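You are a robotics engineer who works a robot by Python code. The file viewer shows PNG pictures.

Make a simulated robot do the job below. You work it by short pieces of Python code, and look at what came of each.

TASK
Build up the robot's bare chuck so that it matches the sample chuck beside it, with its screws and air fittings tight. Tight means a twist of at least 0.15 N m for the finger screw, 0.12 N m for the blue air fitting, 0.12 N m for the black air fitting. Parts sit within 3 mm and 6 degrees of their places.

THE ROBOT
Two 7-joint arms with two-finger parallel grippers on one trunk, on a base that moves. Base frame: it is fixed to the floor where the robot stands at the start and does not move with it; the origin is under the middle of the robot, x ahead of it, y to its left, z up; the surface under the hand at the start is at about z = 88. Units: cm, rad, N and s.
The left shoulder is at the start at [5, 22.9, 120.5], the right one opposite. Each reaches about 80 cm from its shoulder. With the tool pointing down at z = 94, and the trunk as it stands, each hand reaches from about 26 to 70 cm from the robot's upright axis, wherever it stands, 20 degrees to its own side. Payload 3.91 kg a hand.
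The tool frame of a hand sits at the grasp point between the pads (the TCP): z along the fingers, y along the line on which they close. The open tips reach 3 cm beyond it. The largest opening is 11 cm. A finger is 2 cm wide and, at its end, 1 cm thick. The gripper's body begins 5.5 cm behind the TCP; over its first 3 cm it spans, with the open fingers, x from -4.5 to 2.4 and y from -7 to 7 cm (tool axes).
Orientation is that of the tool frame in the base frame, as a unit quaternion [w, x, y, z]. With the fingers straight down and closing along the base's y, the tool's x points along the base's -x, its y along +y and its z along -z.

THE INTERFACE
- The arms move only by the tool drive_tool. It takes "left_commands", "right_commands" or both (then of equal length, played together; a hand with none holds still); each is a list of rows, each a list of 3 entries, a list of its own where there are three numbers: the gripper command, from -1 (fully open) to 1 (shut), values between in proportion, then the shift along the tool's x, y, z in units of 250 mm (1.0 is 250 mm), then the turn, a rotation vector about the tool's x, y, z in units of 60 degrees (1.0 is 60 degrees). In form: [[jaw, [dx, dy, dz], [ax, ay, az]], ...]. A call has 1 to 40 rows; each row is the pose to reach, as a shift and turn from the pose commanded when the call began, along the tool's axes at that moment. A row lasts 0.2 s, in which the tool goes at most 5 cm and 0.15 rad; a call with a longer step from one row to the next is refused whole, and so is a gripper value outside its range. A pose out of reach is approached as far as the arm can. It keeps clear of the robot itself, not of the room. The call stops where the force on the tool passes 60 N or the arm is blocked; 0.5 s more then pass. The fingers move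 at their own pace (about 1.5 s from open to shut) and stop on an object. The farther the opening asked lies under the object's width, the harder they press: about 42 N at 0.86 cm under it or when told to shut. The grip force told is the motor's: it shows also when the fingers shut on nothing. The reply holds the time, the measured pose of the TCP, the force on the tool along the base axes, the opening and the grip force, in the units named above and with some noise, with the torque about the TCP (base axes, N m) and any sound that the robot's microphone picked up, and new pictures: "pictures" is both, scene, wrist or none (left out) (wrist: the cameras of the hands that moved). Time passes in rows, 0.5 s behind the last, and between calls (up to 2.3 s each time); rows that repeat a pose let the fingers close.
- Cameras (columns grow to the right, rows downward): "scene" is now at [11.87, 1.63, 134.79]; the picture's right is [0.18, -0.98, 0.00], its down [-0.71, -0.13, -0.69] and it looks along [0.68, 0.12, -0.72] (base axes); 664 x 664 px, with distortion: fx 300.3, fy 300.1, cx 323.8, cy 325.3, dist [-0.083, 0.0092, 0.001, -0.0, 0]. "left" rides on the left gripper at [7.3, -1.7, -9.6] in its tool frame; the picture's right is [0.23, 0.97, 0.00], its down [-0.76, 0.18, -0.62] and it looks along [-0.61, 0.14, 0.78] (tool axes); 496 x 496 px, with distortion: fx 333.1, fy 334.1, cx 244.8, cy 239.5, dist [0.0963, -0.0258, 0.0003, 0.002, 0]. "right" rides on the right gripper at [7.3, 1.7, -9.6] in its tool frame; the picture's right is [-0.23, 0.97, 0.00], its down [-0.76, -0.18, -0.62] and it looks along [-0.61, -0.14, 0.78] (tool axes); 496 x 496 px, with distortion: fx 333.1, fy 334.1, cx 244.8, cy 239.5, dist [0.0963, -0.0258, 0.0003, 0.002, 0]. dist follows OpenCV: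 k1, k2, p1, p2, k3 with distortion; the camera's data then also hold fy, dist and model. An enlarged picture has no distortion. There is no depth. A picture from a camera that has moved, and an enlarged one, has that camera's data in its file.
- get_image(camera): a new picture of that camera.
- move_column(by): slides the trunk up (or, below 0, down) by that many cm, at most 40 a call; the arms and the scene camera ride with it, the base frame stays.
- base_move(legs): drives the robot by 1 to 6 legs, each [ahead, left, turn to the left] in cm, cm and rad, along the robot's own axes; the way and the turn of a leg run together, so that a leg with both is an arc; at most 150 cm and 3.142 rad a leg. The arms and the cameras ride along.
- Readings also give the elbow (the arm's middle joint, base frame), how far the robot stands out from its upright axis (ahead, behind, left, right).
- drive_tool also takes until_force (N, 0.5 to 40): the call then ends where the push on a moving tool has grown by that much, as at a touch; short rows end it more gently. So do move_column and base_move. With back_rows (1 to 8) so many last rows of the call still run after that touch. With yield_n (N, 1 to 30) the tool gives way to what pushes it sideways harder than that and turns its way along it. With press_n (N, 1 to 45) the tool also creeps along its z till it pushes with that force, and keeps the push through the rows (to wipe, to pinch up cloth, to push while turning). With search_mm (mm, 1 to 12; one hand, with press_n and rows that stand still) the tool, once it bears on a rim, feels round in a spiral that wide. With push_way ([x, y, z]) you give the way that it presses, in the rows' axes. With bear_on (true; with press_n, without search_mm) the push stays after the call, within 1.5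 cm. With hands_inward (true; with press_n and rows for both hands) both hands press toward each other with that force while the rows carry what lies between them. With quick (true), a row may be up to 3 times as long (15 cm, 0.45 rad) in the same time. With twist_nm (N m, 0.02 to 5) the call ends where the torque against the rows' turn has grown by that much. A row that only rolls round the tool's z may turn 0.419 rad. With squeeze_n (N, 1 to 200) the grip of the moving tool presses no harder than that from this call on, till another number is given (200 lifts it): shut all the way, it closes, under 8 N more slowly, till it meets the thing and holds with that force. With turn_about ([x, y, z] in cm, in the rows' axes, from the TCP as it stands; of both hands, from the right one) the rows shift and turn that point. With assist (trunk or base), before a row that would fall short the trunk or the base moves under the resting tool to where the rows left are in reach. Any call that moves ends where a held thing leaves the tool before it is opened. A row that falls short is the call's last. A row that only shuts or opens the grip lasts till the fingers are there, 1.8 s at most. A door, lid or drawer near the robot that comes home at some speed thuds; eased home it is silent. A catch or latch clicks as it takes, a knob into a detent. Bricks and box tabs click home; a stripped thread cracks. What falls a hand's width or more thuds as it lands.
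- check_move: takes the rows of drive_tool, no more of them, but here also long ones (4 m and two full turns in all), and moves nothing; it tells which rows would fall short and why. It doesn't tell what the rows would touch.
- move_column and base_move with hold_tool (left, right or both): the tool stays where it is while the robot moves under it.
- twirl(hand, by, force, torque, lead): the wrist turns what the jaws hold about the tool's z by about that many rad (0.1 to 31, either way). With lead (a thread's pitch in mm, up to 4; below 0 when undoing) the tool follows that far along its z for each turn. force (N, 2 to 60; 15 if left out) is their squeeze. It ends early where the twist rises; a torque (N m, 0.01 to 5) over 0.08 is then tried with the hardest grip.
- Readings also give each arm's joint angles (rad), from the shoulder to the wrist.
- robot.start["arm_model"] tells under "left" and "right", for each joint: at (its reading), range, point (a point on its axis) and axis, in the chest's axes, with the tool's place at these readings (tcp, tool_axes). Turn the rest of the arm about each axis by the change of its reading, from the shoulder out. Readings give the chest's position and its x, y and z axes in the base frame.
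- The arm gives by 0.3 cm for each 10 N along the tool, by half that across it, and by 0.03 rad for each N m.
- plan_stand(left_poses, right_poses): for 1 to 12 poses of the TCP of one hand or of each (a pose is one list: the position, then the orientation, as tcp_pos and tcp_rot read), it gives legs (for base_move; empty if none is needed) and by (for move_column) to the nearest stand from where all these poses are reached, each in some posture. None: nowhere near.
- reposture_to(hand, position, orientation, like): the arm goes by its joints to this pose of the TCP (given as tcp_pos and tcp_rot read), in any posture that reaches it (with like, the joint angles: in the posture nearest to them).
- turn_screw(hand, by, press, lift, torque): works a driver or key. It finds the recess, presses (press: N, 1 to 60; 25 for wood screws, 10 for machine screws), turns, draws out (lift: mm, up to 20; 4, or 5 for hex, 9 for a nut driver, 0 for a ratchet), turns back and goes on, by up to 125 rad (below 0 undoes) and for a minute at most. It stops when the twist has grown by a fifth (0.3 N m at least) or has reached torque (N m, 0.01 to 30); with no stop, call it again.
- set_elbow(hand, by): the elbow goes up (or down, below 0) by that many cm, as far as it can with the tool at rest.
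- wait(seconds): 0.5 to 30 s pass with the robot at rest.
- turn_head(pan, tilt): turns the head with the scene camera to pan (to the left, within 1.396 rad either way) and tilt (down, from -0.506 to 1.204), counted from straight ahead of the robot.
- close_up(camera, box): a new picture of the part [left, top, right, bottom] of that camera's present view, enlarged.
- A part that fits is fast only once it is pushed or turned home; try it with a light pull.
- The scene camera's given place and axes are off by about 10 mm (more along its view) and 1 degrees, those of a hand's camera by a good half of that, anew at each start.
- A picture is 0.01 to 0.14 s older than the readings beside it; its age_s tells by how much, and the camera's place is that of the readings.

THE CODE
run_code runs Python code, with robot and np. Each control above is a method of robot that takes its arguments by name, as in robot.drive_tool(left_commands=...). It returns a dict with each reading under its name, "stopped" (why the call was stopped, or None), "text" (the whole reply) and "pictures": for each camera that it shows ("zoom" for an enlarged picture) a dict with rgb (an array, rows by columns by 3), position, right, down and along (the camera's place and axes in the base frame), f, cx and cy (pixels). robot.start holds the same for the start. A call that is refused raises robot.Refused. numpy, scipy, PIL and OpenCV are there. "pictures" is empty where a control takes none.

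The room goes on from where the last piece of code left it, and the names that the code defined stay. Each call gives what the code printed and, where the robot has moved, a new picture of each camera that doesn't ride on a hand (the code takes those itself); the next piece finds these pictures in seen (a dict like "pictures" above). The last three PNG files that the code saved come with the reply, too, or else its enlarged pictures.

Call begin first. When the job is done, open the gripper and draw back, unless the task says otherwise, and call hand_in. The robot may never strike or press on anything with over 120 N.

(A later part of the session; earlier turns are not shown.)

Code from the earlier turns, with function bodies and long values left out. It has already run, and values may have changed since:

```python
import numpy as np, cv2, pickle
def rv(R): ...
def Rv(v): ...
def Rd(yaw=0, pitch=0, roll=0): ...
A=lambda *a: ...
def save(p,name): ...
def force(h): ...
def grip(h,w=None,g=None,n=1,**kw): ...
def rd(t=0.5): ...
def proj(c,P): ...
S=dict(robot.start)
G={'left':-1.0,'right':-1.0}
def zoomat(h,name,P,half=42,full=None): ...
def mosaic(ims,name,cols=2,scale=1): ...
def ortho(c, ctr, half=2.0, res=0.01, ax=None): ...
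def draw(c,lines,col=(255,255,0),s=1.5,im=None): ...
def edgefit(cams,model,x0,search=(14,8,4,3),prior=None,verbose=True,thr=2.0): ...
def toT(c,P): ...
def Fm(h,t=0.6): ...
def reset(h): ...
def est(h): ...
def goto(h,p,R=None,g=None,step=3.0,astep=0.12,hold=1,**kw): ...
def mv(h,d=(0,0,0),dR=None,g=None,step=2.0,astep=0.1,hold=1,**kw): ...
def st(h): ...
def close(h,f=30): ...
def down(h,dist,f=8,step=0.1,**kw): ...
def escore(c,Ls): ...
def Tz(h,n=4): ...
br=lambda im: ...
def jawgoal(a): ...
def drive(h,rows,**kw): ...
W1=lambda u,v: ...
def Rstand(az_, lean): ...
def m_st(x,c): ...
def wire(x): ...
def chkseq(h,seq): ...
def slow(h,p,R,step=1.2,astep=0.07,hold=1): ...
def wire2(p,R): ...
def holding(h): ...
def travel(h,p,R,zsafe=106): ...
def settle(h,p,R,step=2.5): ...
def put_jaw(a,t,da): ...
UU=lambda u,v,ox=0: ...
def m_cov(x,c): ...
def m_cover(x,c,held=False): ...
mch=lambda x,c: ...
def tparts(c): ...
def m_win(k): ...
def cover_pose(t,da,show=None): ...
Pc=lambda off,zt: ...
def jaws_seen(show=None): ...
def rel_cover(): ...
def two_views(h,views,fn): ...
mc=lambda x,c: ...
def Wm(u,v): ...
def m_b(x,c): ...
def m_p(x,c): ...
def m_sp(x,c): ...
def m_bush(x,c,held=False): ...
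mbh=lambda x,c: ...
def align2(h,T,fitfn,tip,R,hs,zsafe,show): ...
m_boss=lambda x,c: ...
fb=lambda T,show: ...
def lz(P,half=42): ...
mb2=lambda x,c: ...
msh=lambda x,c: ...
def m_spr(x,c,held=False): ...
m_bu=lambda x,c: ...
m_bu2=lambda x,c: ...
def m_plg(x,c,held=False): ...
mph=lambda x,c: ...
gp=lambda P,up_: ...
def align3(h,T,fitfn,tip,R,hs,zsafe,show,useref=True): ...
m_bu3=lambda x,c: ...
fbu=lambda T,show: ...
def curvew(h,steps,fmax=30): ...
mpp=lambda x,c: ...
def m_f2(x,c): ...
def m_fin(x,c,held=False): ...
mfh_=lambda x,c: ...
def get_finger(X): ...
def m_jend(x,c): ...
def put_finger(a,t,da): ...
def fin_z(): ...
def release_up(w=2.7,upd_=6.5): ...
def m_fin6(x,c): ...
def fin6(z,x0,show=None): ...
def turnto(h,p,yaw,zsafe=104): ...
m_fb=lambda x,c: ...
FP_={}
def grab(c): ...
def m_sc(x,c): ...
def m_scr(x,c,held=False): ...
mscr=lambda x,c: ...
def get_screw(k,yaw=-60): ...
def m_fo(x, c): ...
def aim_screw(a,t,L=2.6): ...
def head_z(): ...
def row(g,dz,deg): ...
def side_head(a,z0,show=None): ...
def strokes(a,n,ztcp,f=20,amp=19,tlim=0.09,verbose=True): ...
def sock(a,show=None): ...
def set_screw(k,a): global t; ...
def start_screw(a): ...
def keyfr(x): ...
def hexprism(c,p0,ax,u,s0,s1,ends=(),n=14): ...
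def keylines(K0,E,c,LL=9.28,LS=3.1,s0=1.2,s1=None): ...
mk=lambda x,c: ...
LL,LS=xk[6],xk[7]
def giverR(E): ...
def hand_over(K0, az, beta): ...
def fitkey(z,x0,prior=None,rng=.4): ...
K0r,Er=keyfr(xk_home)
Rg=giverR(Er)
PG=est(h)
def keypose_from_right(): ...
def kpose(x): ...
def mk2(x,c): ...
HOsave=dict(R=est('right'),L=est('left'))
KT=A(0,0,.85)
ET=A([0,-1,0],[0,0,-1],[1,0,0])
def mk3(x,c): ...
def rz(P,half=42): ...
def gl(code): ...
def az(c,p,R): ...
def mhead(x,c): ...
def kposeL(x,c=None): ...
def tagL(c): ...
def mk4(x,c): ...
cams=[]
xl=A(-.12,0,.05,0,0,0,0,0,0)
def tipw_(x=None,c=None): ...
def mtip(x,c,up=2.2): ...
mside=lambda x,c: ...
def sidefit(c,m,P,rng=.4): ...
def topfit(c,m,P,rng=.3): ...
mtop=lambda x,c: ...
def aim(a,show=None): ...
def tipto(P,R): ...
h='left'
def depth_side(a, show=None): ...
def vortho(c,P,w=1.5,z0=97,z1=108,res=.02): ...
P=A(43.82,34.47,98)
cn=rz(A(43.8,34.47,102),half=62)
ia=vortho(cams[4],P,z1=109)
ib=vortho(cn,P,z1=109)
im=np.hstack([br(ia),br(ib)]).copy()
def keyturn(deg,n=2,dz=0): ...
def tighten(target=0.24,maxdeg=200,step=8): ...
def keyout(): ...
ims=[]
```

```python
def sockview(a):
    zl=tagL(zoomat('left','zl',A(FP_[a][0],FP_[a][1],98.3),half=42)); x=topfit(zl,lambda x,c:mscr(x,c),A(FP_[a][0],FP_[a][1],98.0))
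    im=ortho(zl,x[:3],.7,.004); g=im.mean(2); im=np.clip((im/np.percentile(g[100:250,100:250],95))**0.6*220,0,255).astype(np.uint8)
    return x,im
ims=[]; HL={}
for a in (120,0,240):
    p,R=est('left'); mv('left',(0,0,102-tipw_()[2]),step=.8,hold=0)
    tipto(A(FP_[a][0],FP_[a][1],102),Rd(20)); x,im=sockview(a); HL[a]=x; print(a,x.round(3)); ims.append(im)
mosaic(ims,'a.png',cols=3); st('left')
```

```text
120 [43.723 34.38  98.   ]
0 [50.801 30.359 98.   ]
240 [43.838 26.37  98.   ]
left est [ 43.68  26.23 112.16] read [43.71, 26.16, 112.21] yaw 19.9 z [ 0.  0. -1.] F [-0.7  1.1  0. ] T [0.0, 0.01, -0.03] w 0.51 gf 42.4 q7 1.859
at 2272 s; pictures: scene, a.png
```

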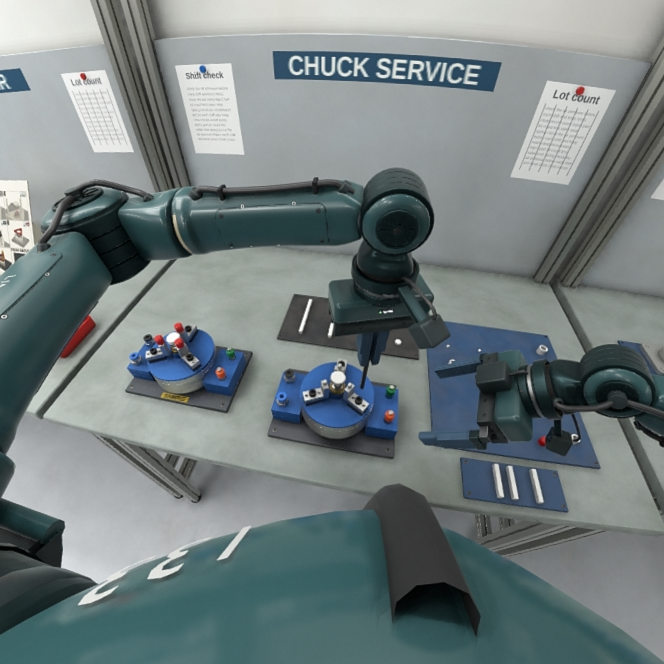

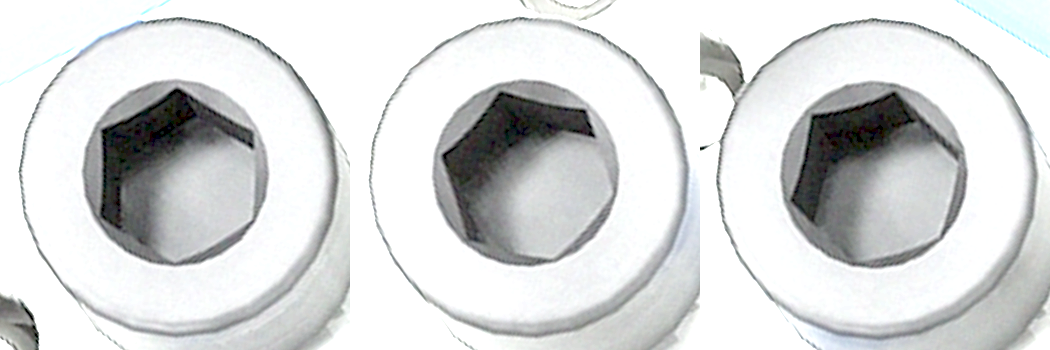

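```python
def refit_key():
    global xl
    zl=tagL(zoomat('left','zl',tipw_()+A(0,0,1.2),half=42)); 
    mm=lambda y,c: mk4(xl+A(0,0,0,y[0],y[1],0,0,0,0),c)
    b=max([(escore(zl,mm((rx,ry),zl)),rx,ry) for rx in np.arange(-.6,.61,.15) for ry in np.arange(-1.5,1.51,.15)])
    y=edgefit([zl],mm,A(b[1],b[2]),search=(3,2),verbose=False); xl=xl+A(0,0,0,y[0],y[1],0,0,0,0); print('key tilt now',xl[3:5].round(2),'score %.2f'%b[0])
def keyturn(deg,n=2,dz=0):
    p,R=est('left'); t=R.T@(tipw_()-p); t[2]=0; rows=[]
    for k in list(range(1,n+1))+[n]:
        a_=np.radians(deg*k/n); s=t-Rv(A(0,0,a_))@t+A(0,0,dz*k/n)
        rows.append([G['left'],(s/25).tolist(),[0,0,a_/(np.pi/3)]])
    r=drive('left',rows,nofuse=True); assert not r['stopped']; return r
def key_in(a,yaw,ims):
    refit_key()
    tipto(A(HL[a][0],HL[a][1],102),Rd(yaw)); tipto(A(HL[a][0],HL[a][1],98.9),Rd(yaw)); d=aim(a)
    assert np.hypot(*d[:2])<.3 and .5<-d[2]<1.3
    mv('left',(d[0],d[1],d[2]+.3),step=.3,hold=2); d=aim(a,ims)
    for i in range(2):
        if np.hypot(*d[:2])>.06: mv('left',(d[0]*.6,d[1]*.6,0),hold=2); d=aim(a)
    z0=tipw_()[2]+d[2]
    down('left',-d[2]+.55,f=3,step=.06); print('depth by arm %.2f'%(z0-tipw_()[2]))
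def side_depth(a,ims):
    P=A(FP_[a][0],FP_[a][1],98); cn=rz(P+A(0,0,3.5),half=80); im=br(vortho(cn,P,z1=106)).copy()
    for zz in range(97,106): cv2.line(im,(0,int((106-zz)/.02)),(12,int((106-zz)/.02)),(255,0,0),1); cv2.putText(im,str(zz),(14,int((106-zz)/.02)),0,.35,(255,0,0))
    ims.append(im)
h='left'; ims=[]; key_in(240,48,ims); curvew(h,[-.05]*8,fmax=5); st(h)
mosaic(ims,'a.png'); i2=[]; side_depth(240,i2); save(cv2.resize(i2[0],None,fx=1.6,fy=1.6),'b.png')
```

```text
key tilt now [-0.19  0.55] score 0.77
side: head z 98.09 gap 0.92 lateral 0.106 | top: offset [ 0.074 -0.087 -0.917] -> lateral 0.095 tip shift [-0.012 -0.011 -0.   ]
side: head z 98.09 gap -0.04 lateral -0.026 | top: offset [ 0.008 -0.015  0.041] -> lateral 0.012 tip shift [-0.131 -0.099 -0.   ]
down: went 0.36 z 108.08 xy [43.88 26.26] F [-0.5  0.4 -0.2] T [0.03, 0.03, -0.02] w 0.51
depth by arm 0.52
108.00:-0.0 108.00:0.0 107.84:0.1 107.68:0.3 107.68:-0.2 107.65:1.8 107.65:2.6 107.64:2.7
left est [ 43.9   26.23 107.55] read [43.89, 26.17, 107.85] yaw 47.9 z [-0. -0. -1.] F [0.1 0.1 2.4] T [0.01, -0.01, 0.01] w 0.51 gf 42.2 q7 2.335
at 2287 s; pictures: scene, a.png, b.png
```

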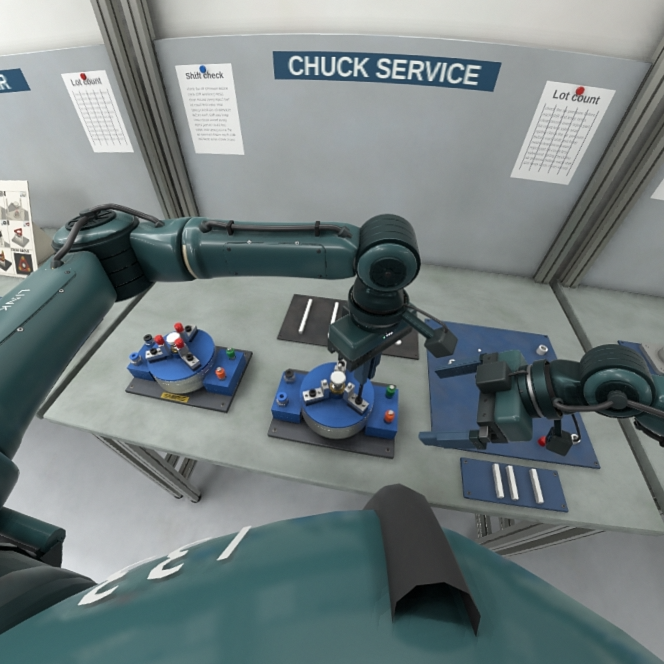

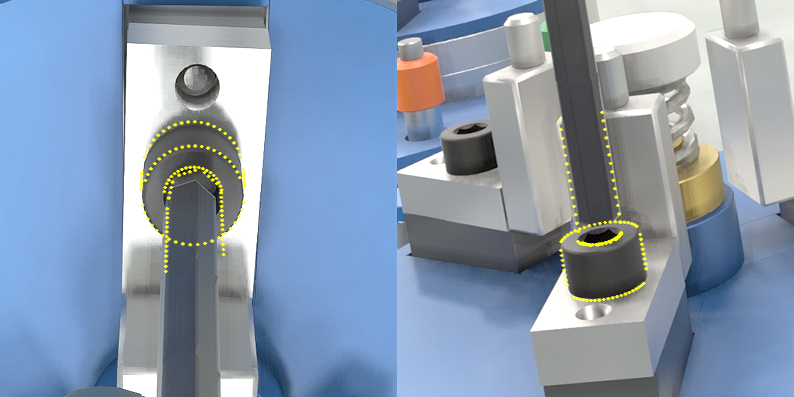

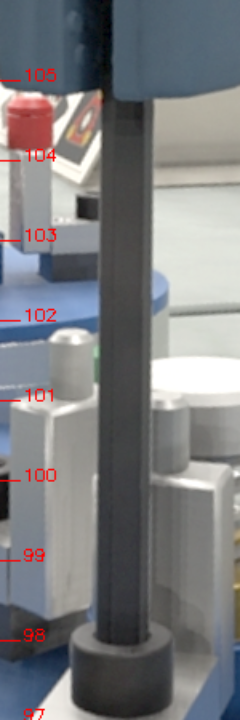

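```python
curvew(h,[-.04]*3,fmax=4)
tot,t=tighten(.27,140); print(tot,t)
assert t>.25
keyout()
mv('left',(0,0,102-tipw_()[2]),step=.8,hold=2); x,im=sockview(240); save(im,'a.png')
```

```text
107.64:2.4 107.64:2.6 107.64:4.7
T0 -0.002 8:0.030(0,0,4|0.51) 16:0.173(-1,0,5|0.51) 20:0.183(0,-0,4|0.51) 24:0.183(-1,-0,4|0.52) 28:0.180(-0,1,4|0.52) 32:0.217(-0,-1,4|0.52) 36:0.230(-2,1,4|0.52) 40:0.209(-1,0,5|0.52) 44:0.243(-1,2,4|0.52) 48:0.292(-0,0,4|0.52)
48 0.2922222222222222
eased 4 deg, twist 0.023
[ 0.7  1.  -3.5]
[ 0.9 -0.4 -0.2] None
left est [ 44.05  26.28 108.67] read [43.95, 26.17, 108.72] yaw 4.0 z [ 0.    -0.002 -1.   ] F [ 0.9 -0.4 -0.2] T [-0.01, 0.0, 0.02] w 0.52 gf 41.9 q7 1.571
at 2334 s; pictures: scene, a.png
```

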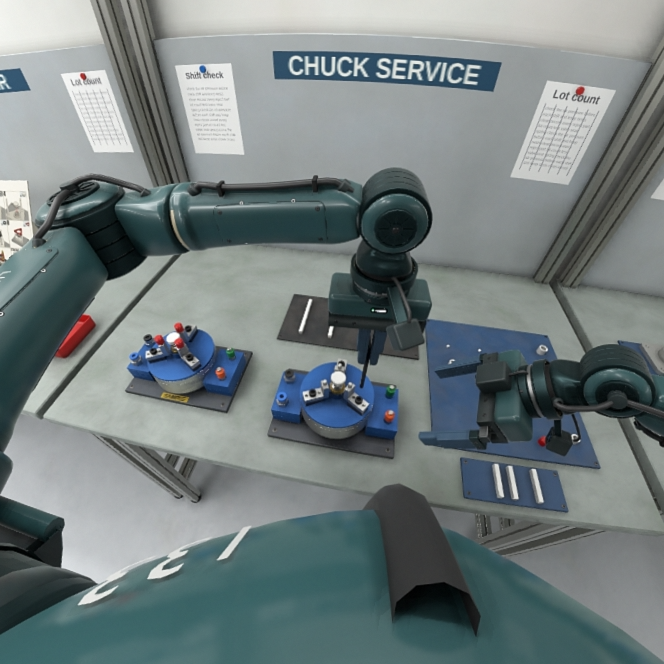

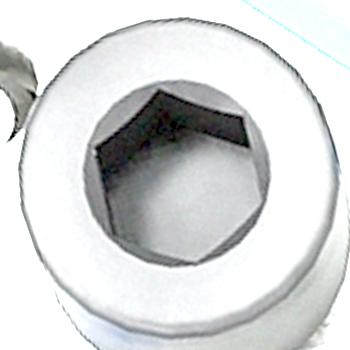

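```python
def key_in(a,yaw,ims):
    refit_key()
    tipto(A(HL[a][0],HL[a][1],102),Rd(yaw)); tipto(A(HL[a][0],HL[a][1],99.0),Rd(yaw)); d=aim(a,ims)
    assert np.hypot(*d[:2])<.3 and .6<-d[2]<1.4
    mv('left',(d[0],d[1],d[2]+.6),step=.3,hold=2); d=aim(a,ims)
    if .05<np.hypot(*d[:2])<.2: mv('left',(d[0]*.6,d[1]*.6,0),hold=2)
    z0=tipw_()[2]+d[2]
    down('left',min(-d[2]+.55,1.25),f=3,step=.06); print('depth by arm %.2f'%(z0-tipw_()[2]))
ims=[]; key_in(0,17,ims); curvew(h,[-.05]*8,fmax=4); st(h)
mosaic(ims,'a.png'); i2=[]; side_depth(0,i2); save(cv2.resize(i2[0],None,fx=1.6,fy=1.6),'b.png')
```

```text
key tilt now [-0.55  0.83] score 0.77
side: head z 98.03 gap 1.03 lateral 0.046 | top: offset [ 0.032 -0.101 -1.026] -> lateral 0.074 tip shift [-0.016 -0.014 -0.   ]
side: head z 98.02 gap 0.60 lateral -0.058 | top: offset [-0.014  0.063 -0.604] -> lateral -0.041 tip shift [-0.016 -0.017 -0.   ]
down: went 1.10 z 107.68 xy [50.86 30.22] F [0.4 0.2 1.4] T [0.04, -0.04, 0.01] w 0.51
depth by arm 0.53
107.67:1.2 107.55:2.7 107.55:4.4
left est [ 50.88  30.19 107.44] read [50.8, 30.19, 107.62] yaw 17.0 z [-0.001  0.001 -1.   ] F [ 1.1 -0.4  3.8] T [0.02, -0.05, 0.04] w 0.51 gf 42.2 q7 1.539
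at 2348 s; pictures: scene, a.png, b.png
```

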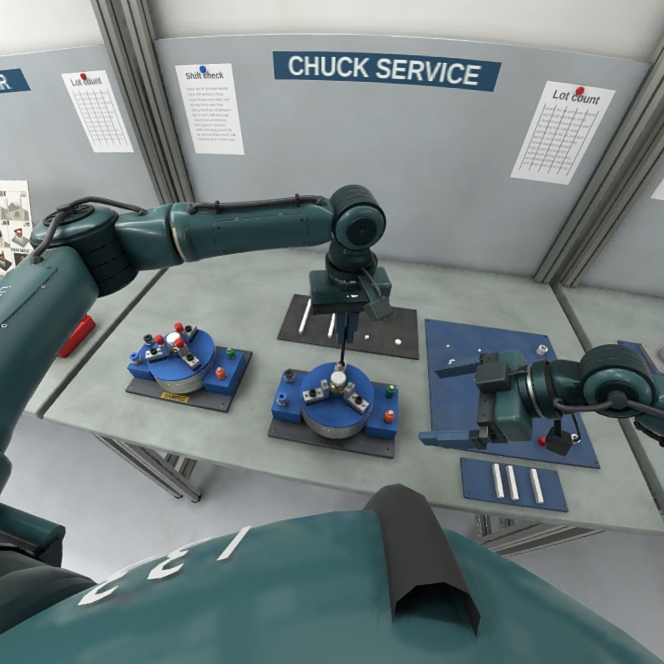

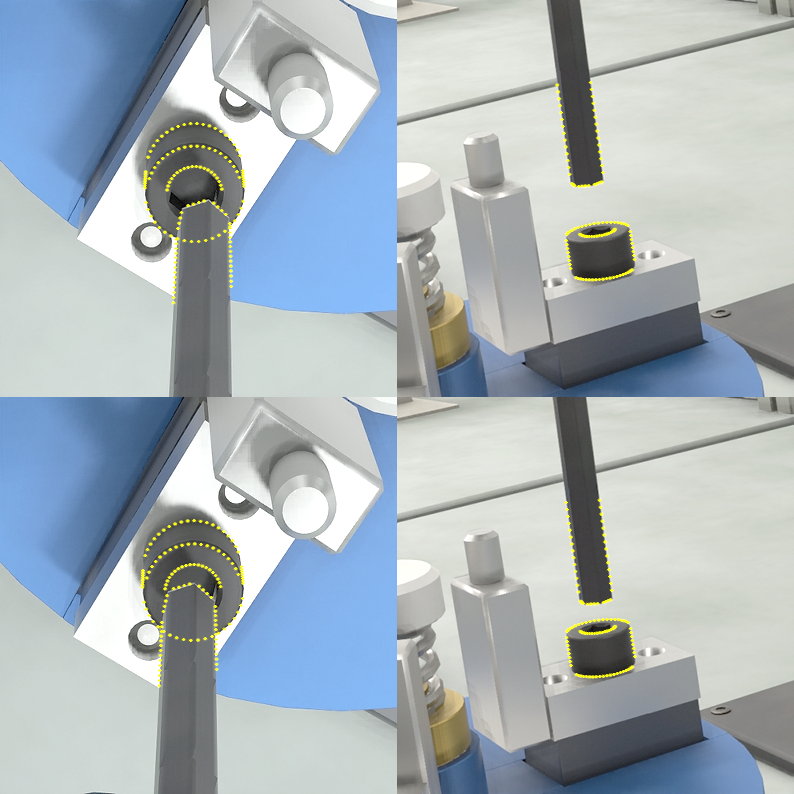

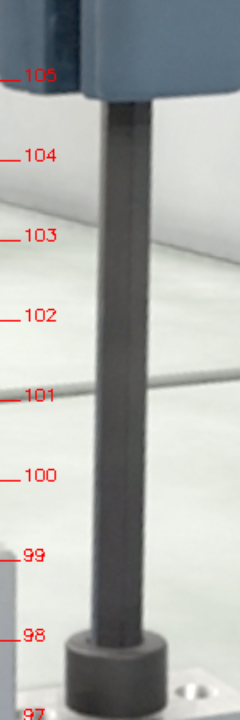

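```python
tot,t=tighten(.27,140); print(tot,t)
assert t>.25
keyout()
mv('left',(0,0,102-tipw_()[2]),step=.8,hold=2); x,im=sockview(0); save(im,'a.png')
```

```text
T0 0.020 8:0.173(-0,0,4|0.52) 12:0.207(-0,0,5|0.52) 16:0.219(-0,-0,4|0.52) 20:0.236(0,-1,4|0.52) 24:0.228(-1,0,4|0.54) 28:0.283(0,1,4|0.49)
28 0.2833333333333333
eased 6 deg, twist 0.017
[-0.6  0.1 -2.4]
[ 0.3 -0.5  0.4] None
left est [ 50.64  30.08 108.69] read [50.82, 30.12, 108.64] yaw -5.0 z [ 0.003  0.002 -1.   ] F [ 0.3 -0.5  0.4] T [-0.03, -0.01, 0.0] w 0.49 gf 42.3 q7 1.159
at 2388 s; pictures: scene, a.png
```

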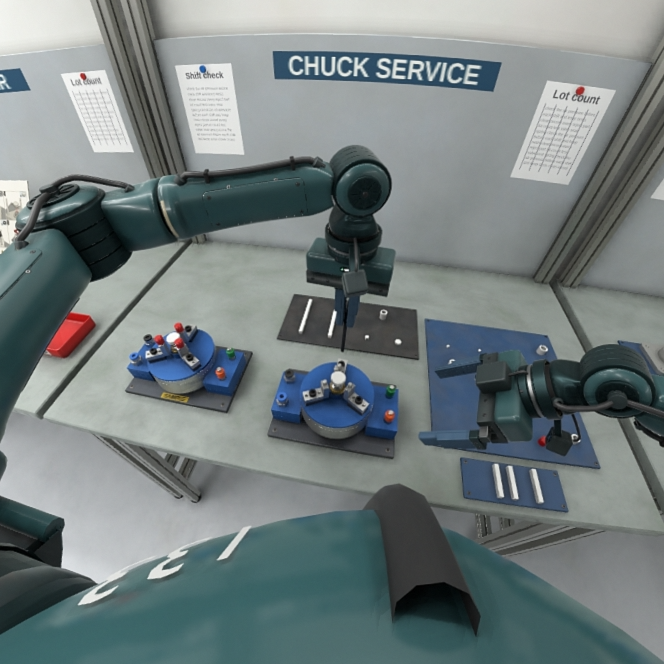

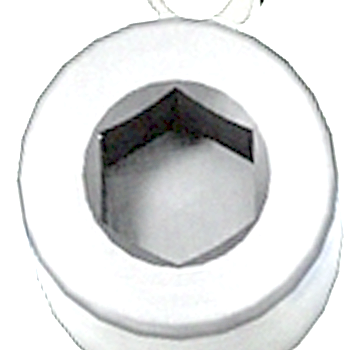

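```python
h='left'; mv(h,(0,0,2),step=.8,hold=1); refit_key()
pL,RL=HOsave['L']; K=pL+RL@(KT+xl[:3]); E=RL@Rv(np.radians(xl[3:6]))@ET
Rg2=giverR(E); pg2=K+3.7*E[:,0]-2.1*Rg2[:,2]; print(pg2, HOsave['R'][0], np.degrees(rv(HOsave['R'][1].T@Rg2)))
h='right'
seqR=[(A(46,5,108),Rd(-270,40)),(pg2-9*Rg2[:,2],Rg2)]
t=chkseq('right',seqR+[(pg2,Rg2)]); print(t); assert 'every row' in t
for p,R in seqR:
    r=goto('right',p,R,step=2.5,hold=1); assert not r['stopped']
grip('right',5); st('right')
h='left'
seqL=[(A(48,30,114),Rd(-90)),(A(47,28,114),Rd(-170)),(pL-5*RL[:,2]+A(0,0,2),RL),(pL,RL)]
t=chkseq('left',seqL); print(t); assert 'every row' in t
for p,R in seqL: slow(h,p,R,step=1.2,astep=.08)
settle(h,pL,RL); st(h)
h='right'; settle(h,pg2-4*Rg2[:,2],Rg2)
K,E=kposeL(xl); zr=tagL(zoomat('right','zr',K+E@A(4.5,0.5,0),half=130)); zl=tagL(zoomat('left','zl',K+E@A(5,0,0),half=90))
mosaic([br(draw(c,mk3(xl[:6],c),s=1)) for c in (zl,zr)],'a.png')
```

```text
key tilt now [-0.55  0.83] score 0.86
[ 54.06607389   8.24693601 104.83511518] [ 54.07469509   8.40652269 105.08695462] [-0.06556624 -4.88152877 -0.98693302]
every row is in reach
right est [ 56.62   3.72 112.16] read [56.7, 3.47, 112.06] yaw 121.0 z [-0.289  0.492 -0.821] F [ 0.6 -0.1 -0.2] T [0.01, -0.01, -0.03] w 5.01 gf 0.1 q7 1.553
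every row is in reach
left est [ 51.62  12.53 105.8 ] read [51.69, 12.52, 105.74] yaw 165.7 z [ 0.414 -0.698 -0.585] F [-0.1 -0.7 -0.5] T [0.03, 0.02, -0.01] w 0.48 gf 41.7 q7 -1.527
at 2409 s; pictures: scene, a.png
```

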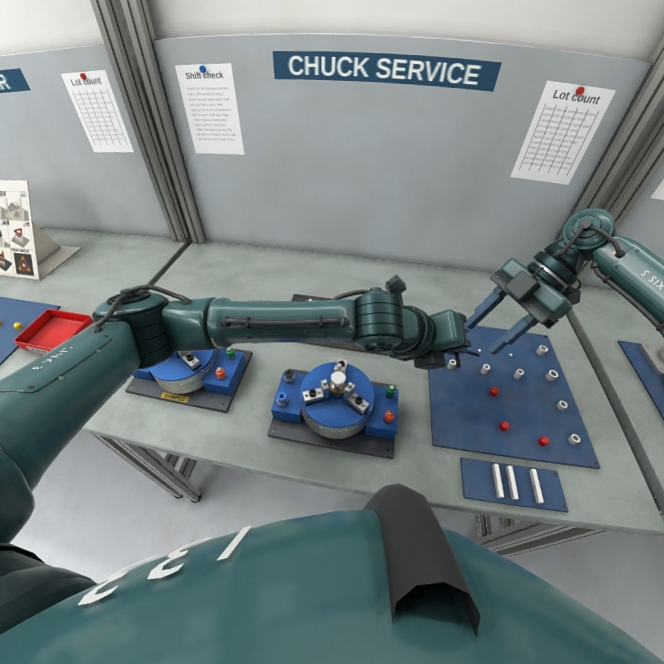

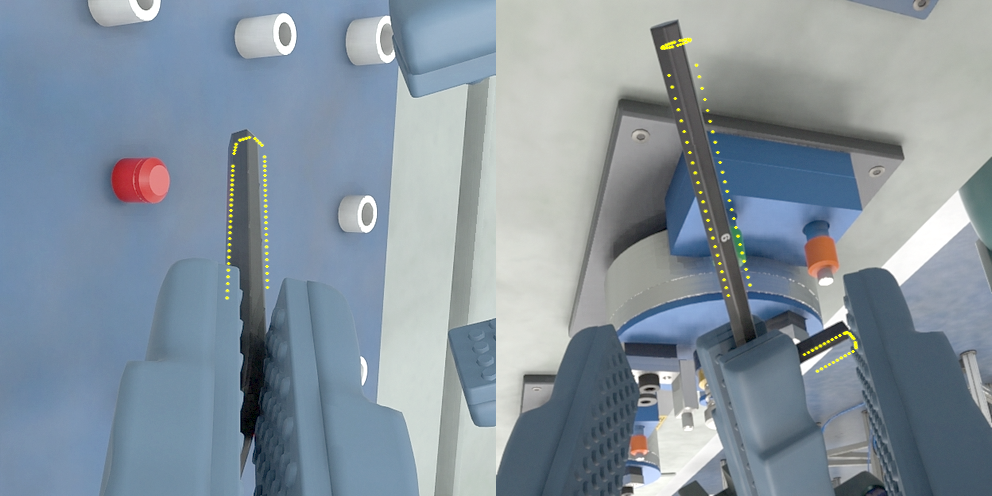

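```python
x0=xl[:6].copy()
b=max([(escore(zr,mk3(x0+A(dx,0,dz,0,ry,0),zr))+escore(zl,mk3(x0+A(dx,0,dz,0,ry,0),zl)),dx,dz,ry) for dx in np.arange(-.2,.31,.05) for dz in np.arange(0,.71,.05) for ry in (-1,-.5,0,.5,1)]); print(b)
x5=edgefit([zl,zr],mk3,x0+A(b[1],0,b[2],0,b[3],0),search=(5,3,2),prior=[.3,.1,.3,2,3,2])
K,E=kposeL(x5); ims=[br(draw(c,mk3(x5,c),s=1)) for c in (zl,zr)]
Rg2=giverR(E); pg2=K+3.55*E[:,0]-2.0*Rg2[:,2]
grip('right',1.9); settle('right',pg2-2.0*Rg2[:,2],Rg2)
r=goto('right',pg2,Rg2,step=.4,hold=2,until_force=4); st('right'); st('left')
zr=tagL(zoomat('right','zr',K+E@A(4.5,0.5,0),half=140)); zl=tagL(zoomat('left','zl',K+E@A(3,0,0),half=90))
mr=lambda x,c: hexprism(c,*(lambda K,E:(K,E[:,0],E[:,1]))(*kposeL(x,c)),4.8,LL,ends=(LL,),n=20)
x6=edgefit([zr],mr,x5,search=(6,4,2),prior=[.2,.2,.2,.5,.5,.01]); K6,E6=kposeL(x6,zr); print('grip point in right tool',toT(zr,K6+3.55*E6[:,0]).round(3))
ims+=[br(zl['rgb']),br(draw(zr,mr(x6,zr),s=1))]; mosaic(ims,'a.png')
```

```text
(np.float64(1.1140339243978041), np.float64(-0.2), np.float64(0.4), 0)
fit [-0.364  0.025  0.473  0.212  1.471  2.884] n 131 med 0.67 inl 0.82
right est [ 53.87   8.   104.47] read [53.74, 7.73, 104.37] yaw 119.9 z [-0.246  0.524 -0.815] F [ 0.  -0.3 -1.1] T [0.0, 0.03, -0.02] w 1.9 gf 0.1 q7 1.6
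left est [ 51.62  12.53 105.8 ] read [51.76, 12.56, 105.95] yaw 165.7 z [ 0.414 -0.698 -0.585] F [ 0.  -0.6 -0.2] T [0.0, -0.03, 0.03] w 0.48 gf 41.8 q7 -1.527
fit [-0.097  0.511  0.606  0.196  1.216  2.884] n 42 med 0.45 inl 0.79
grip point in right tool [ 0.123 -0.029  1.452]
at 2413 s; pictures: scene, a.png
```

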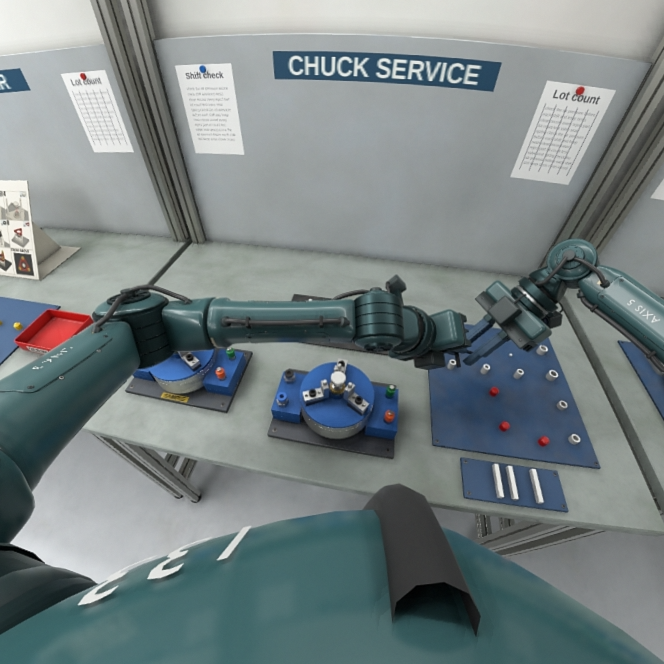

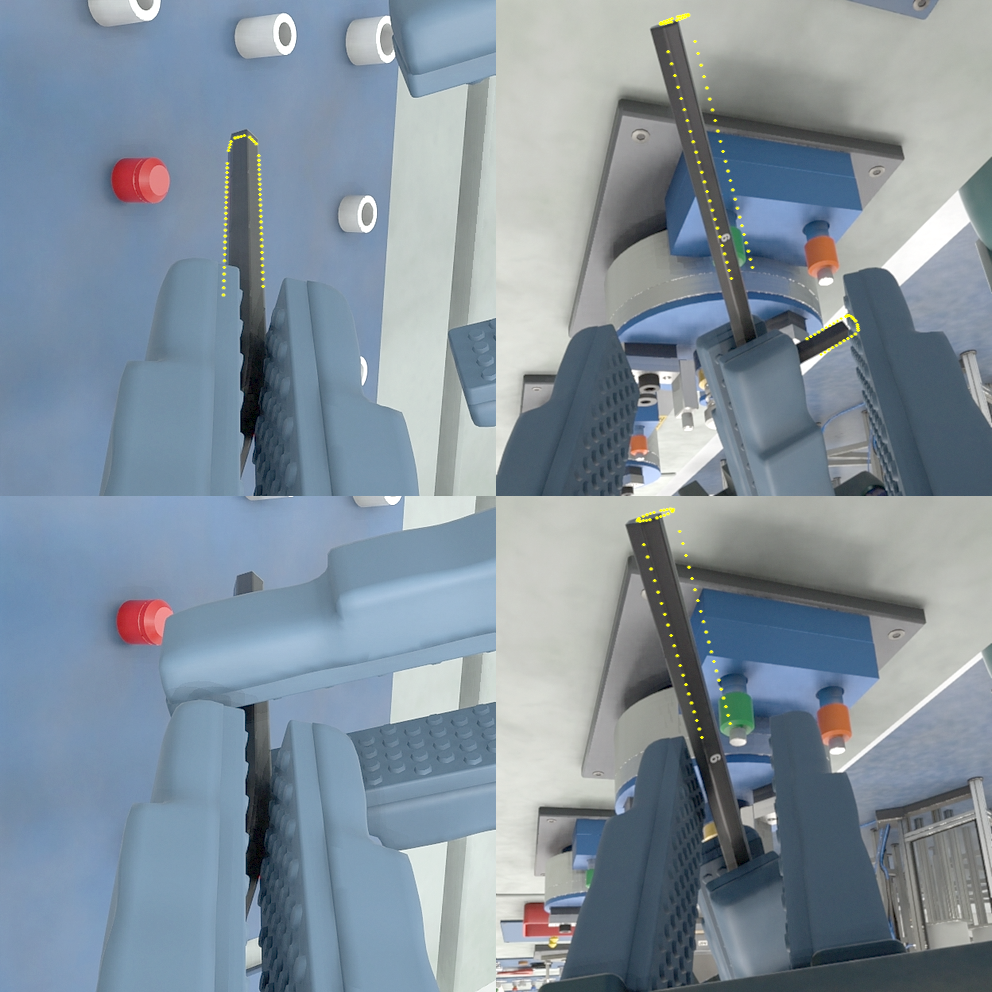

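```python
pR,RR=est('right'); K5,E5=kposeL(x5)
def kp7(y): return K5+RR@A(y[0],y[1],y[2]), RR@Rv(np.radians(A(0,y[3],y[4])))@RR.T@E5
def m7(y,c):
    K,E=kp7(y); return hexprism(c,K,E[:,0],E[:,1],4.8 if c['cam']=='right' else 7.6,LL,ends=(LL,),n=20)
y7=edgefit([zr,zl],m7,A(0,-.25,0,0,0),search=(4,3,2),prior=[.1,.1,.1,.5,.5]); K7,E7=kp7(y7); g=toT(zr,K7+3.55*E7[:,0]); print(g.round(3),(RR.T@E7).round(3))
ims=[br(draw(c,m7(y7,c),s=1)) for c in (zl,zr)]
mv('right',RR@A(np.clip(g[0],-.1,.1),g[1],np.clip(g[2]-2.0,-.2,.2)),step=.15,hold=2); st('right')
zr=tagL(zoomat('right','zr',K7+E7@A(4.5,0.5,0),half=145)); zl=tagL(zoomat('left','zl',K7+E7@A(3,0,0),half=90))
ims+=[br(draw(c,m7(y7,c),s=1)) for c in (zl,zr)]; mosaic(ims,'a.png')
```

```text
fit [ 0.065 -0.482 -0.083 -0.129  1.39 ] n 91 med 0.55 inl 0.84
[ 0.047 -0.425  1.924] [[ 1.    -0.022  0.01 ]
 [ 0.024  0.866 -0.499]
 [ 0.002  0.499  0.866]]
right est [ 54.28   8.13 104.53] read [54.39, 8.06, 104.5] yaw 119.9 z [-0.245  0.525 -0.815] F [ 1.  -0.2  0.1] T [-0.01, -0.01, 0.0] w 1.9 gf 0.1 q7 1.595
at 2414 s; pictures: scene, a.png
```

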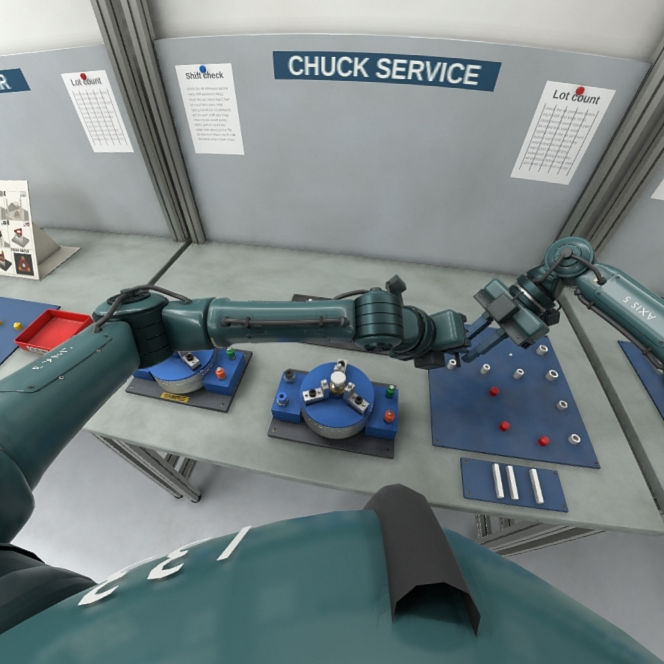

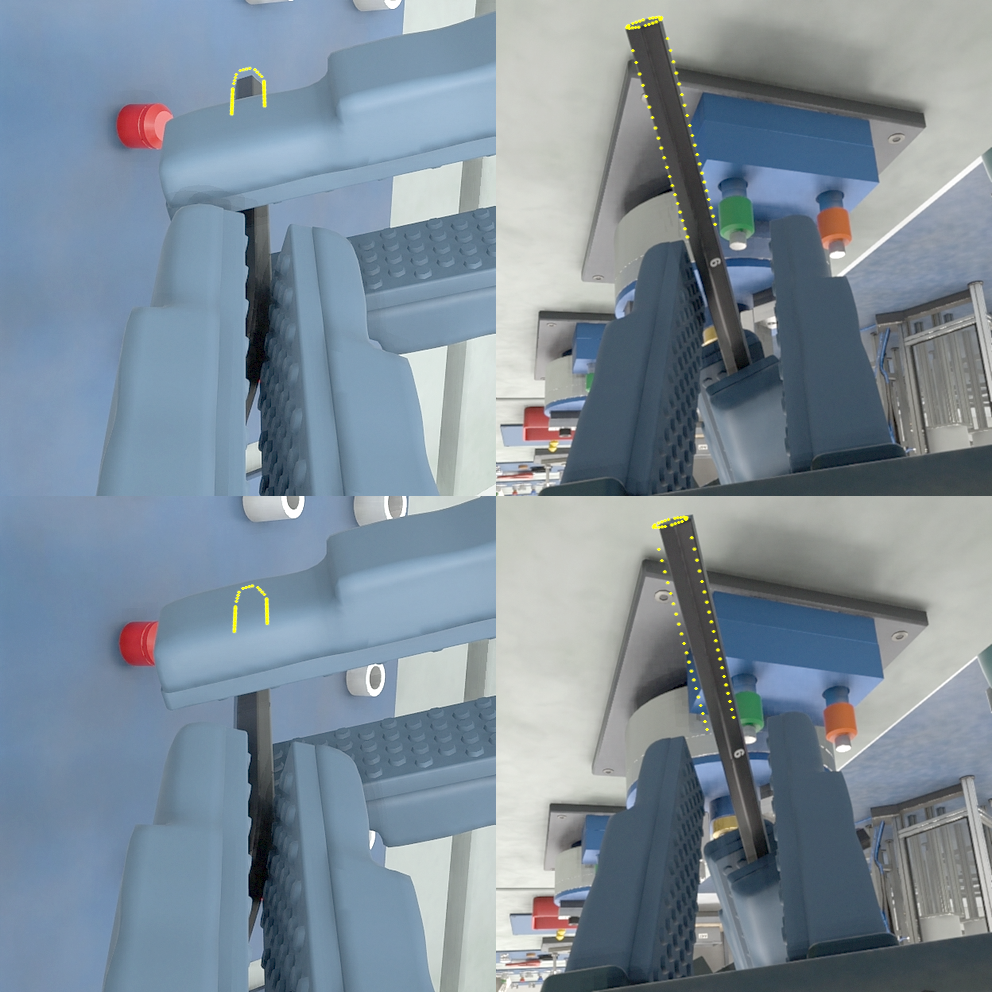

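```python
h='right'; mv(h,RR@A(0,.1,0),hold=2); close(h,10); st('right'); st('left')
F=Fm('right',.6); print(F)
if np.linalg.norm(F)>2.5: mv('right',F*0.01,hold=2); st('right')
close(h,200); st('right'); st('left')
zr=tagL(zoomat('right','zr',K7+E7@A(4.5,0.5,0),half=145)); zl=tagL(zoomat('left','zl',K7+E7@A(3,0,0),half=90))
mosaic([br(c['rgb']) for c in (zl,zr)],'a.png')
```

```text
right est [ 54.2    8.08 104.52] read [54.2, 7.86, 104.39] yaw 119.9 z [-0.245  0.525 -0.815] F [-0.8 -0.9 -0.3] T [-0.06, 0.06, -0.04] w 0.62 gf 8.3 q7 1.595
left est [ 51.62  12.53 105.8 ] read [51.79, 12.57, 105.95] yaw 165.7 z [ 0.414 -0.698 -0.585] F [ 0.6  1.  -0.3] T [0.01, -0.03, 0.06] w 0.48 gf 41.7 q7 -1.524
[-0.9  -0.39  0.21]
right est [ 54.2    8.08 104.52] read [54.2, 7.86, 104.39] yaw 119.9 z [-0.245  0.525 -0.815] F [-0.7  0.  -0.4] T [-0.02, 0.05, -0.02] w 0.62 gf 8.2 q7 1.595
left est [ 51.62  12.53 105.8 ] read [51.79, 12.57, 105.95] yaw 165.7 z [ 0.414 -0.698 -0.585] F [1.4 0.6 0.2] T [0.06, -0.09, 0.05] w 0.48 gf 41.7 q7 -1.524
at 2418 s; pictures: scene, a.png
```

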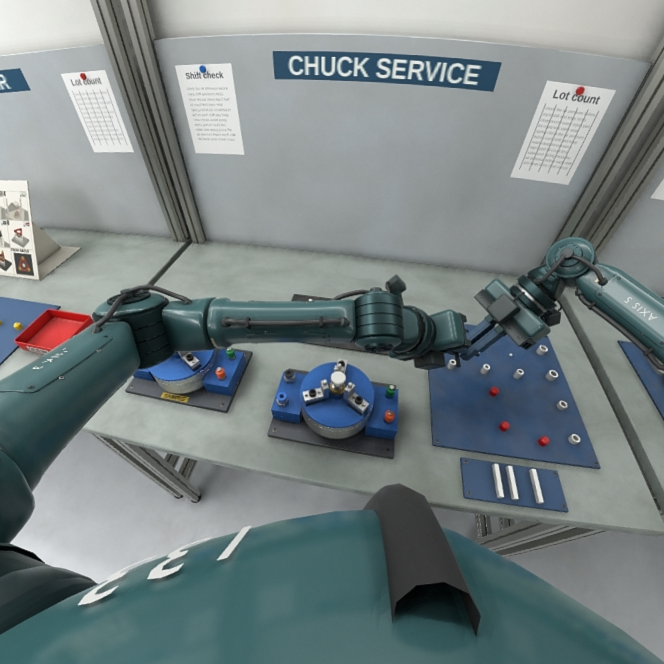

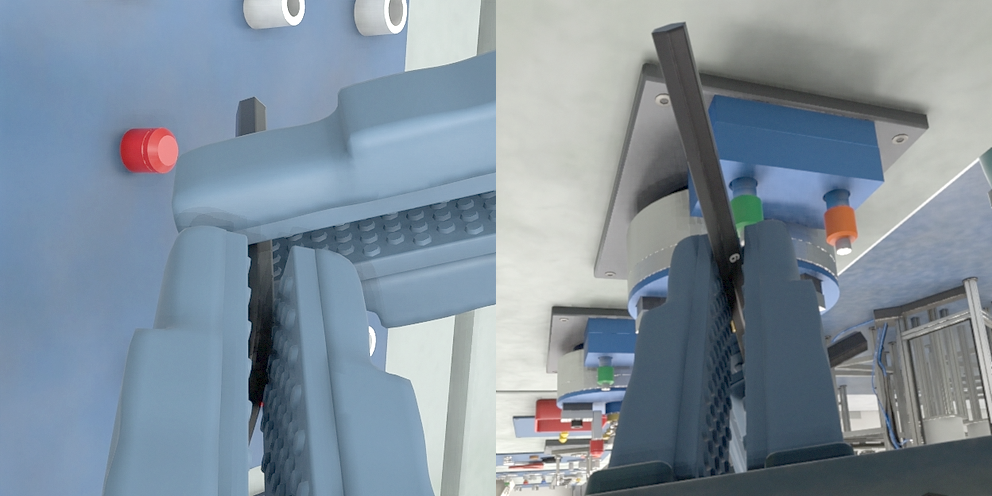

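```python
rd(.6); st('right')
r=close('right',200); print(r['text'][:400]); st('right'); rd(1.0); st('right'); st('left')
```

```text
right est [ 54.2    8.08 104.52] read [54.2, 7.86, 104.39] yaw 119.9 z [-0.245  0.525 -0.815] F [-1.  -0.6  0.8] T [-0.02, 0.05, 0.02] w 0.62 gf 8.2 q7 1.595
clock: 2419.1
left_tcp_pos: [51.79, 12.57, 105.95]
left_tcp_rot: [0.394, 0.889, 0.004, 0.233]
left_ft_force: [-0.1, 0.5, 0.4]
left_mean force: [1.21, 0.28, -0.14]
left_wrist_torque: [0.04, -0.06, 0.05]
left_grip_width: 0.48
left_grip_force: 41.7
left_joint angles: [1.145, 0.274, -1.461, 1.731, 0.705, -0.764, -1.524]
left_elbow: [37.6, 55.15, 116.07]
right_tcp_pos: [54.2, 7.86, 104.39]
right_tcp_ro
right est [ 54.2    8.08 104.52] read [54.2, 7.86, 104.39] yaw 119.9 z [-0.245  0.525 -0.815] F [-1.1  0.4  0.5] T [-0.03, 0.04, -0.01] w 0.62 gf 8.1 q7 1.595
right est [ 54.2    8.08 104.52] read [54.2, 7.86, 104.39] yaw 119.9 z [-0.245  0.525 -0.815] F [-0.6 -1.1 -0.7] T [-0.02, 0.02, -0.02] w 0.62 gf 7.9 q7 1.595
left est [ 51.62  12.53 105.8 ] read [51.78, 12.57, 105.95] yaw 165.7 z [ 0.414 -0.698 -0.585] F [0.7 0.4 0. ] T [0.04, -0.08, 0.08] w 0.48 gf 42.2 q7 -1.524
at 2421 s; pictures: scene
```

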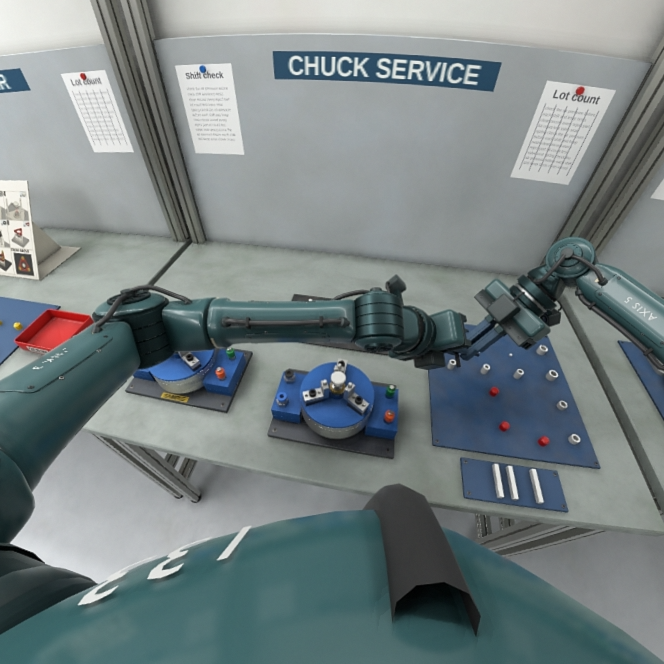

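```python
grip('right',1.5); st('right'); r=close('right',200); st('right'); rd(.6); st('right'); st('left')
```

```text
right est [ 54.2    8.08 104.52] read [54.21, 7.86, 104.39] yaw 119.9 z [-0.245  0.525 -0.815] F [0.3 0.6 0.1] T [0.02, 0.0, 0.02] w 1.5 gf 0.0 q7 1.595
right est [ 54.2    8.08 104.52] read [54.21, 7.85, 104.38] yaw 119.9 z [-0.245  0.525 -0.815] F [0.  0.2 0.6] T [-0.05, 0.2, -0.01] w 0.52 gf 41.8 q7 1.597
right est [ 54.2    8.08 104.52] read [54.22, 7.86, 104.4] yaw 119.9 z [-0.245  0.525 -0.815] F [ 0.2  0.2 -0.2] T [-0.03, 0.13, -0.05] w 0.52 gf 42.3 q7 1.597
left est [ 51.62  12.53 105.8 ] read [51.8, 12.56, 105.97] yaw 165.7 z [ 0.414 -0.698 -0.585] F [ 0.  -0.1  0.1] T [0.03, -0.16, 0.02] w 0.48 gf 42.2 q7 -1.524
at 2423 s; pictures: scene
```

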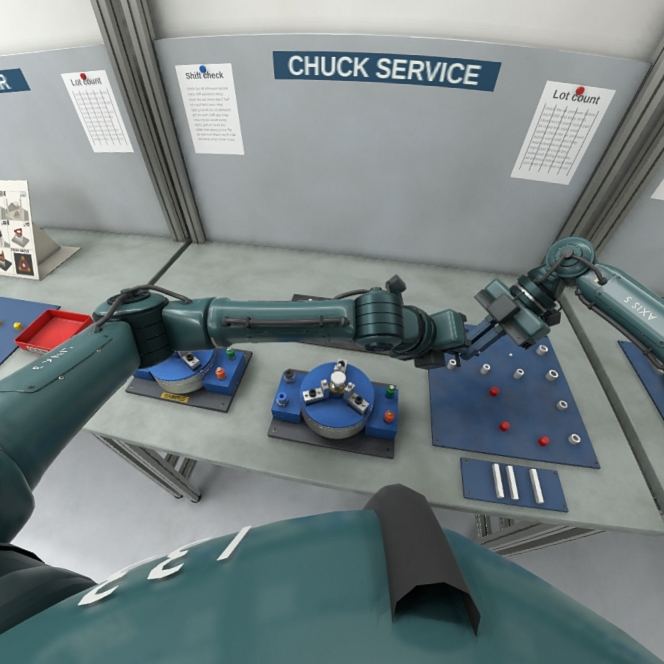

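```python
h='left'; grip('left',1.8); st('left'); st('right')
pL,RL=est('left'); r=goto('left',pL-4.5*RL[:,2],RL,step=.7,hold=2); grip('left',4)
Kp,Ep=keypose_from_right()
zl=zoomat('left','zl',Kp+Ep@A(1,1,0),half=70); zr=zoomat('right','zr',Kp+Ep@A(4.5,0.5,0),half=145)
best=max([(escore(zl,mk2(x,zl))+escore(zr,mk2(x,zr)),*x) for x in [A(dx,0,dz,rl,0,0) for dx in (-.1,0,.1,.2,.3) for dz in np.arange(-.4,.31,.07) for rl in np.arange(-6,6.1,2)]]); print(np.round(best,2))
xh=edgefit([zl,zr],mk2,A(*best[1:]),search=(6,4,3,2),prior=[.3,.15,.3,10,5,5])
Kh,Eh=kpose(xh); mosaic([br(draw(c,mk2(xh,c),s=1)) for c in (zl,zr)],'a.png')
pR,RR=est('right'); KTR=RR.T@(Kh-pR); ETR=RR.T@Eh; print('in right tool',KTR,ETR.round(3))
```

```text
left est [ 51.62  12.53 105.8 ] read [51.79, 12.56, 105.96] yaw 165.7 z [ 0.414 -0.698 -0.585] F [0.  0.2 0.1] T [0.01, -0.01, 0.0] w 1.82 gf 0.0 q7 -1.524
right est [ 54.2    8.08 104.52] read [54.21, 7.87, 104.39] yaw 119.9 z [-0.245  0.525 -0.815] F [0.5 0.5 0. ] T [0.0, 0.0, -0.01] w 0.52 gf 42.2 q7 1.595
[ 1.19  0.1   0.    0.02 -6.    0.    0.  ]
fit [ 0.028 -0.067 -0.029 -4.501 -2.943  1.127] n 116 med 0.76 inl 0.7
in right tool [-3.64202896 -0.04295316  2.09137178] [[ 0.998 -0.018 -0.052]
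 [-0.007  0.903 -0.43 ]
 [ 0.055  0.43   0.901]]
at 2427 s; pictures: scene, a.png
```

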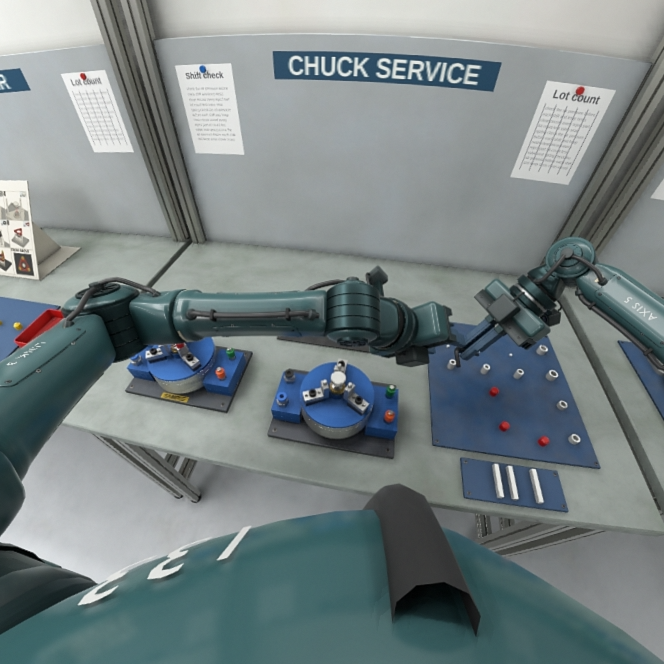

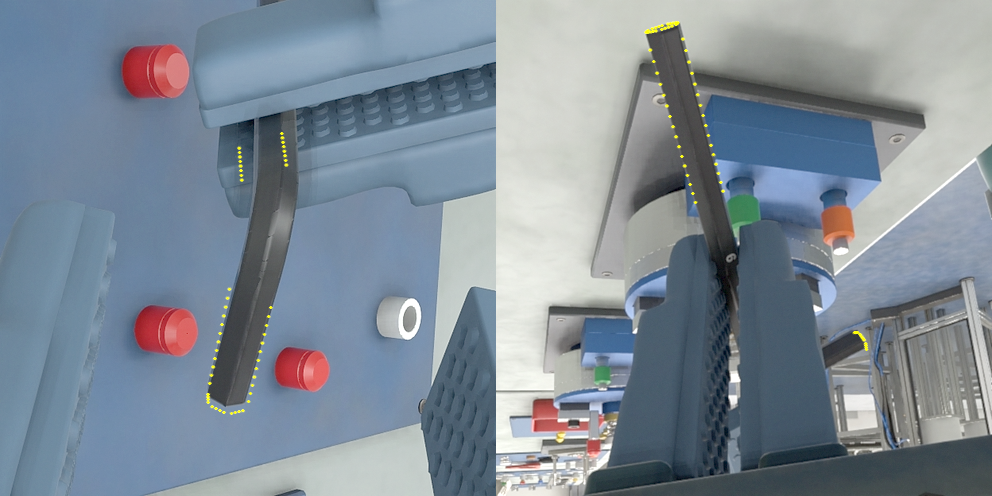

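```python
h='left'; pL,RL=est('left')
seqL=[(pL-12*RL[:,2]+A(0,0,3),RL),(A(44,46,118),Rd(-90,45))]
t=chkseq('left',seqL); print(t); assert 'every row' in t
for p,R in seqL:
    r=goto('left',p,R,step=2.5,astep=.1,hold=1); assert not r['stopped']
grip('left',11)
h='right'
seqR=[(A(50,5,104),Rd(-170)),(A(42,-1,102),Rd(-100)),(PG[0]-7*PG[1][:,2],PG[1]),(PG[0]-1.5*PG[1][:,2],PG[1])]
t=chkseq('right',seqR); print(t); assert 'every row' in t
for p,R in seqR: slow(h,p,R,step=1.0,astep=.06)
settle(h,*seqR[-1]); st(h)
zk=zoomat(h,'zk',K0r+5.5*Er[:,0]-1.5*Rg[:,2],half=140)
Kp,Ep=keypose_from_right()
mosaic([br(draw(zk,mk2(np.zeros(6),zk),s=1))],'a.png',cols=1)
```

```text
every row is in reach
every row is in reach
right est [34.93 -3.91 93.37] read [34.91, -4.1, 93.45] yaw -91.2 z [ 0.213 -0.014 -0.977] F [-0.1  0.  -0.3] T [0.0, -0.01, -0.02] w 0.52 gf 41.8 q7 -0.386
at 2448 s; pictures: scene, a.png
```

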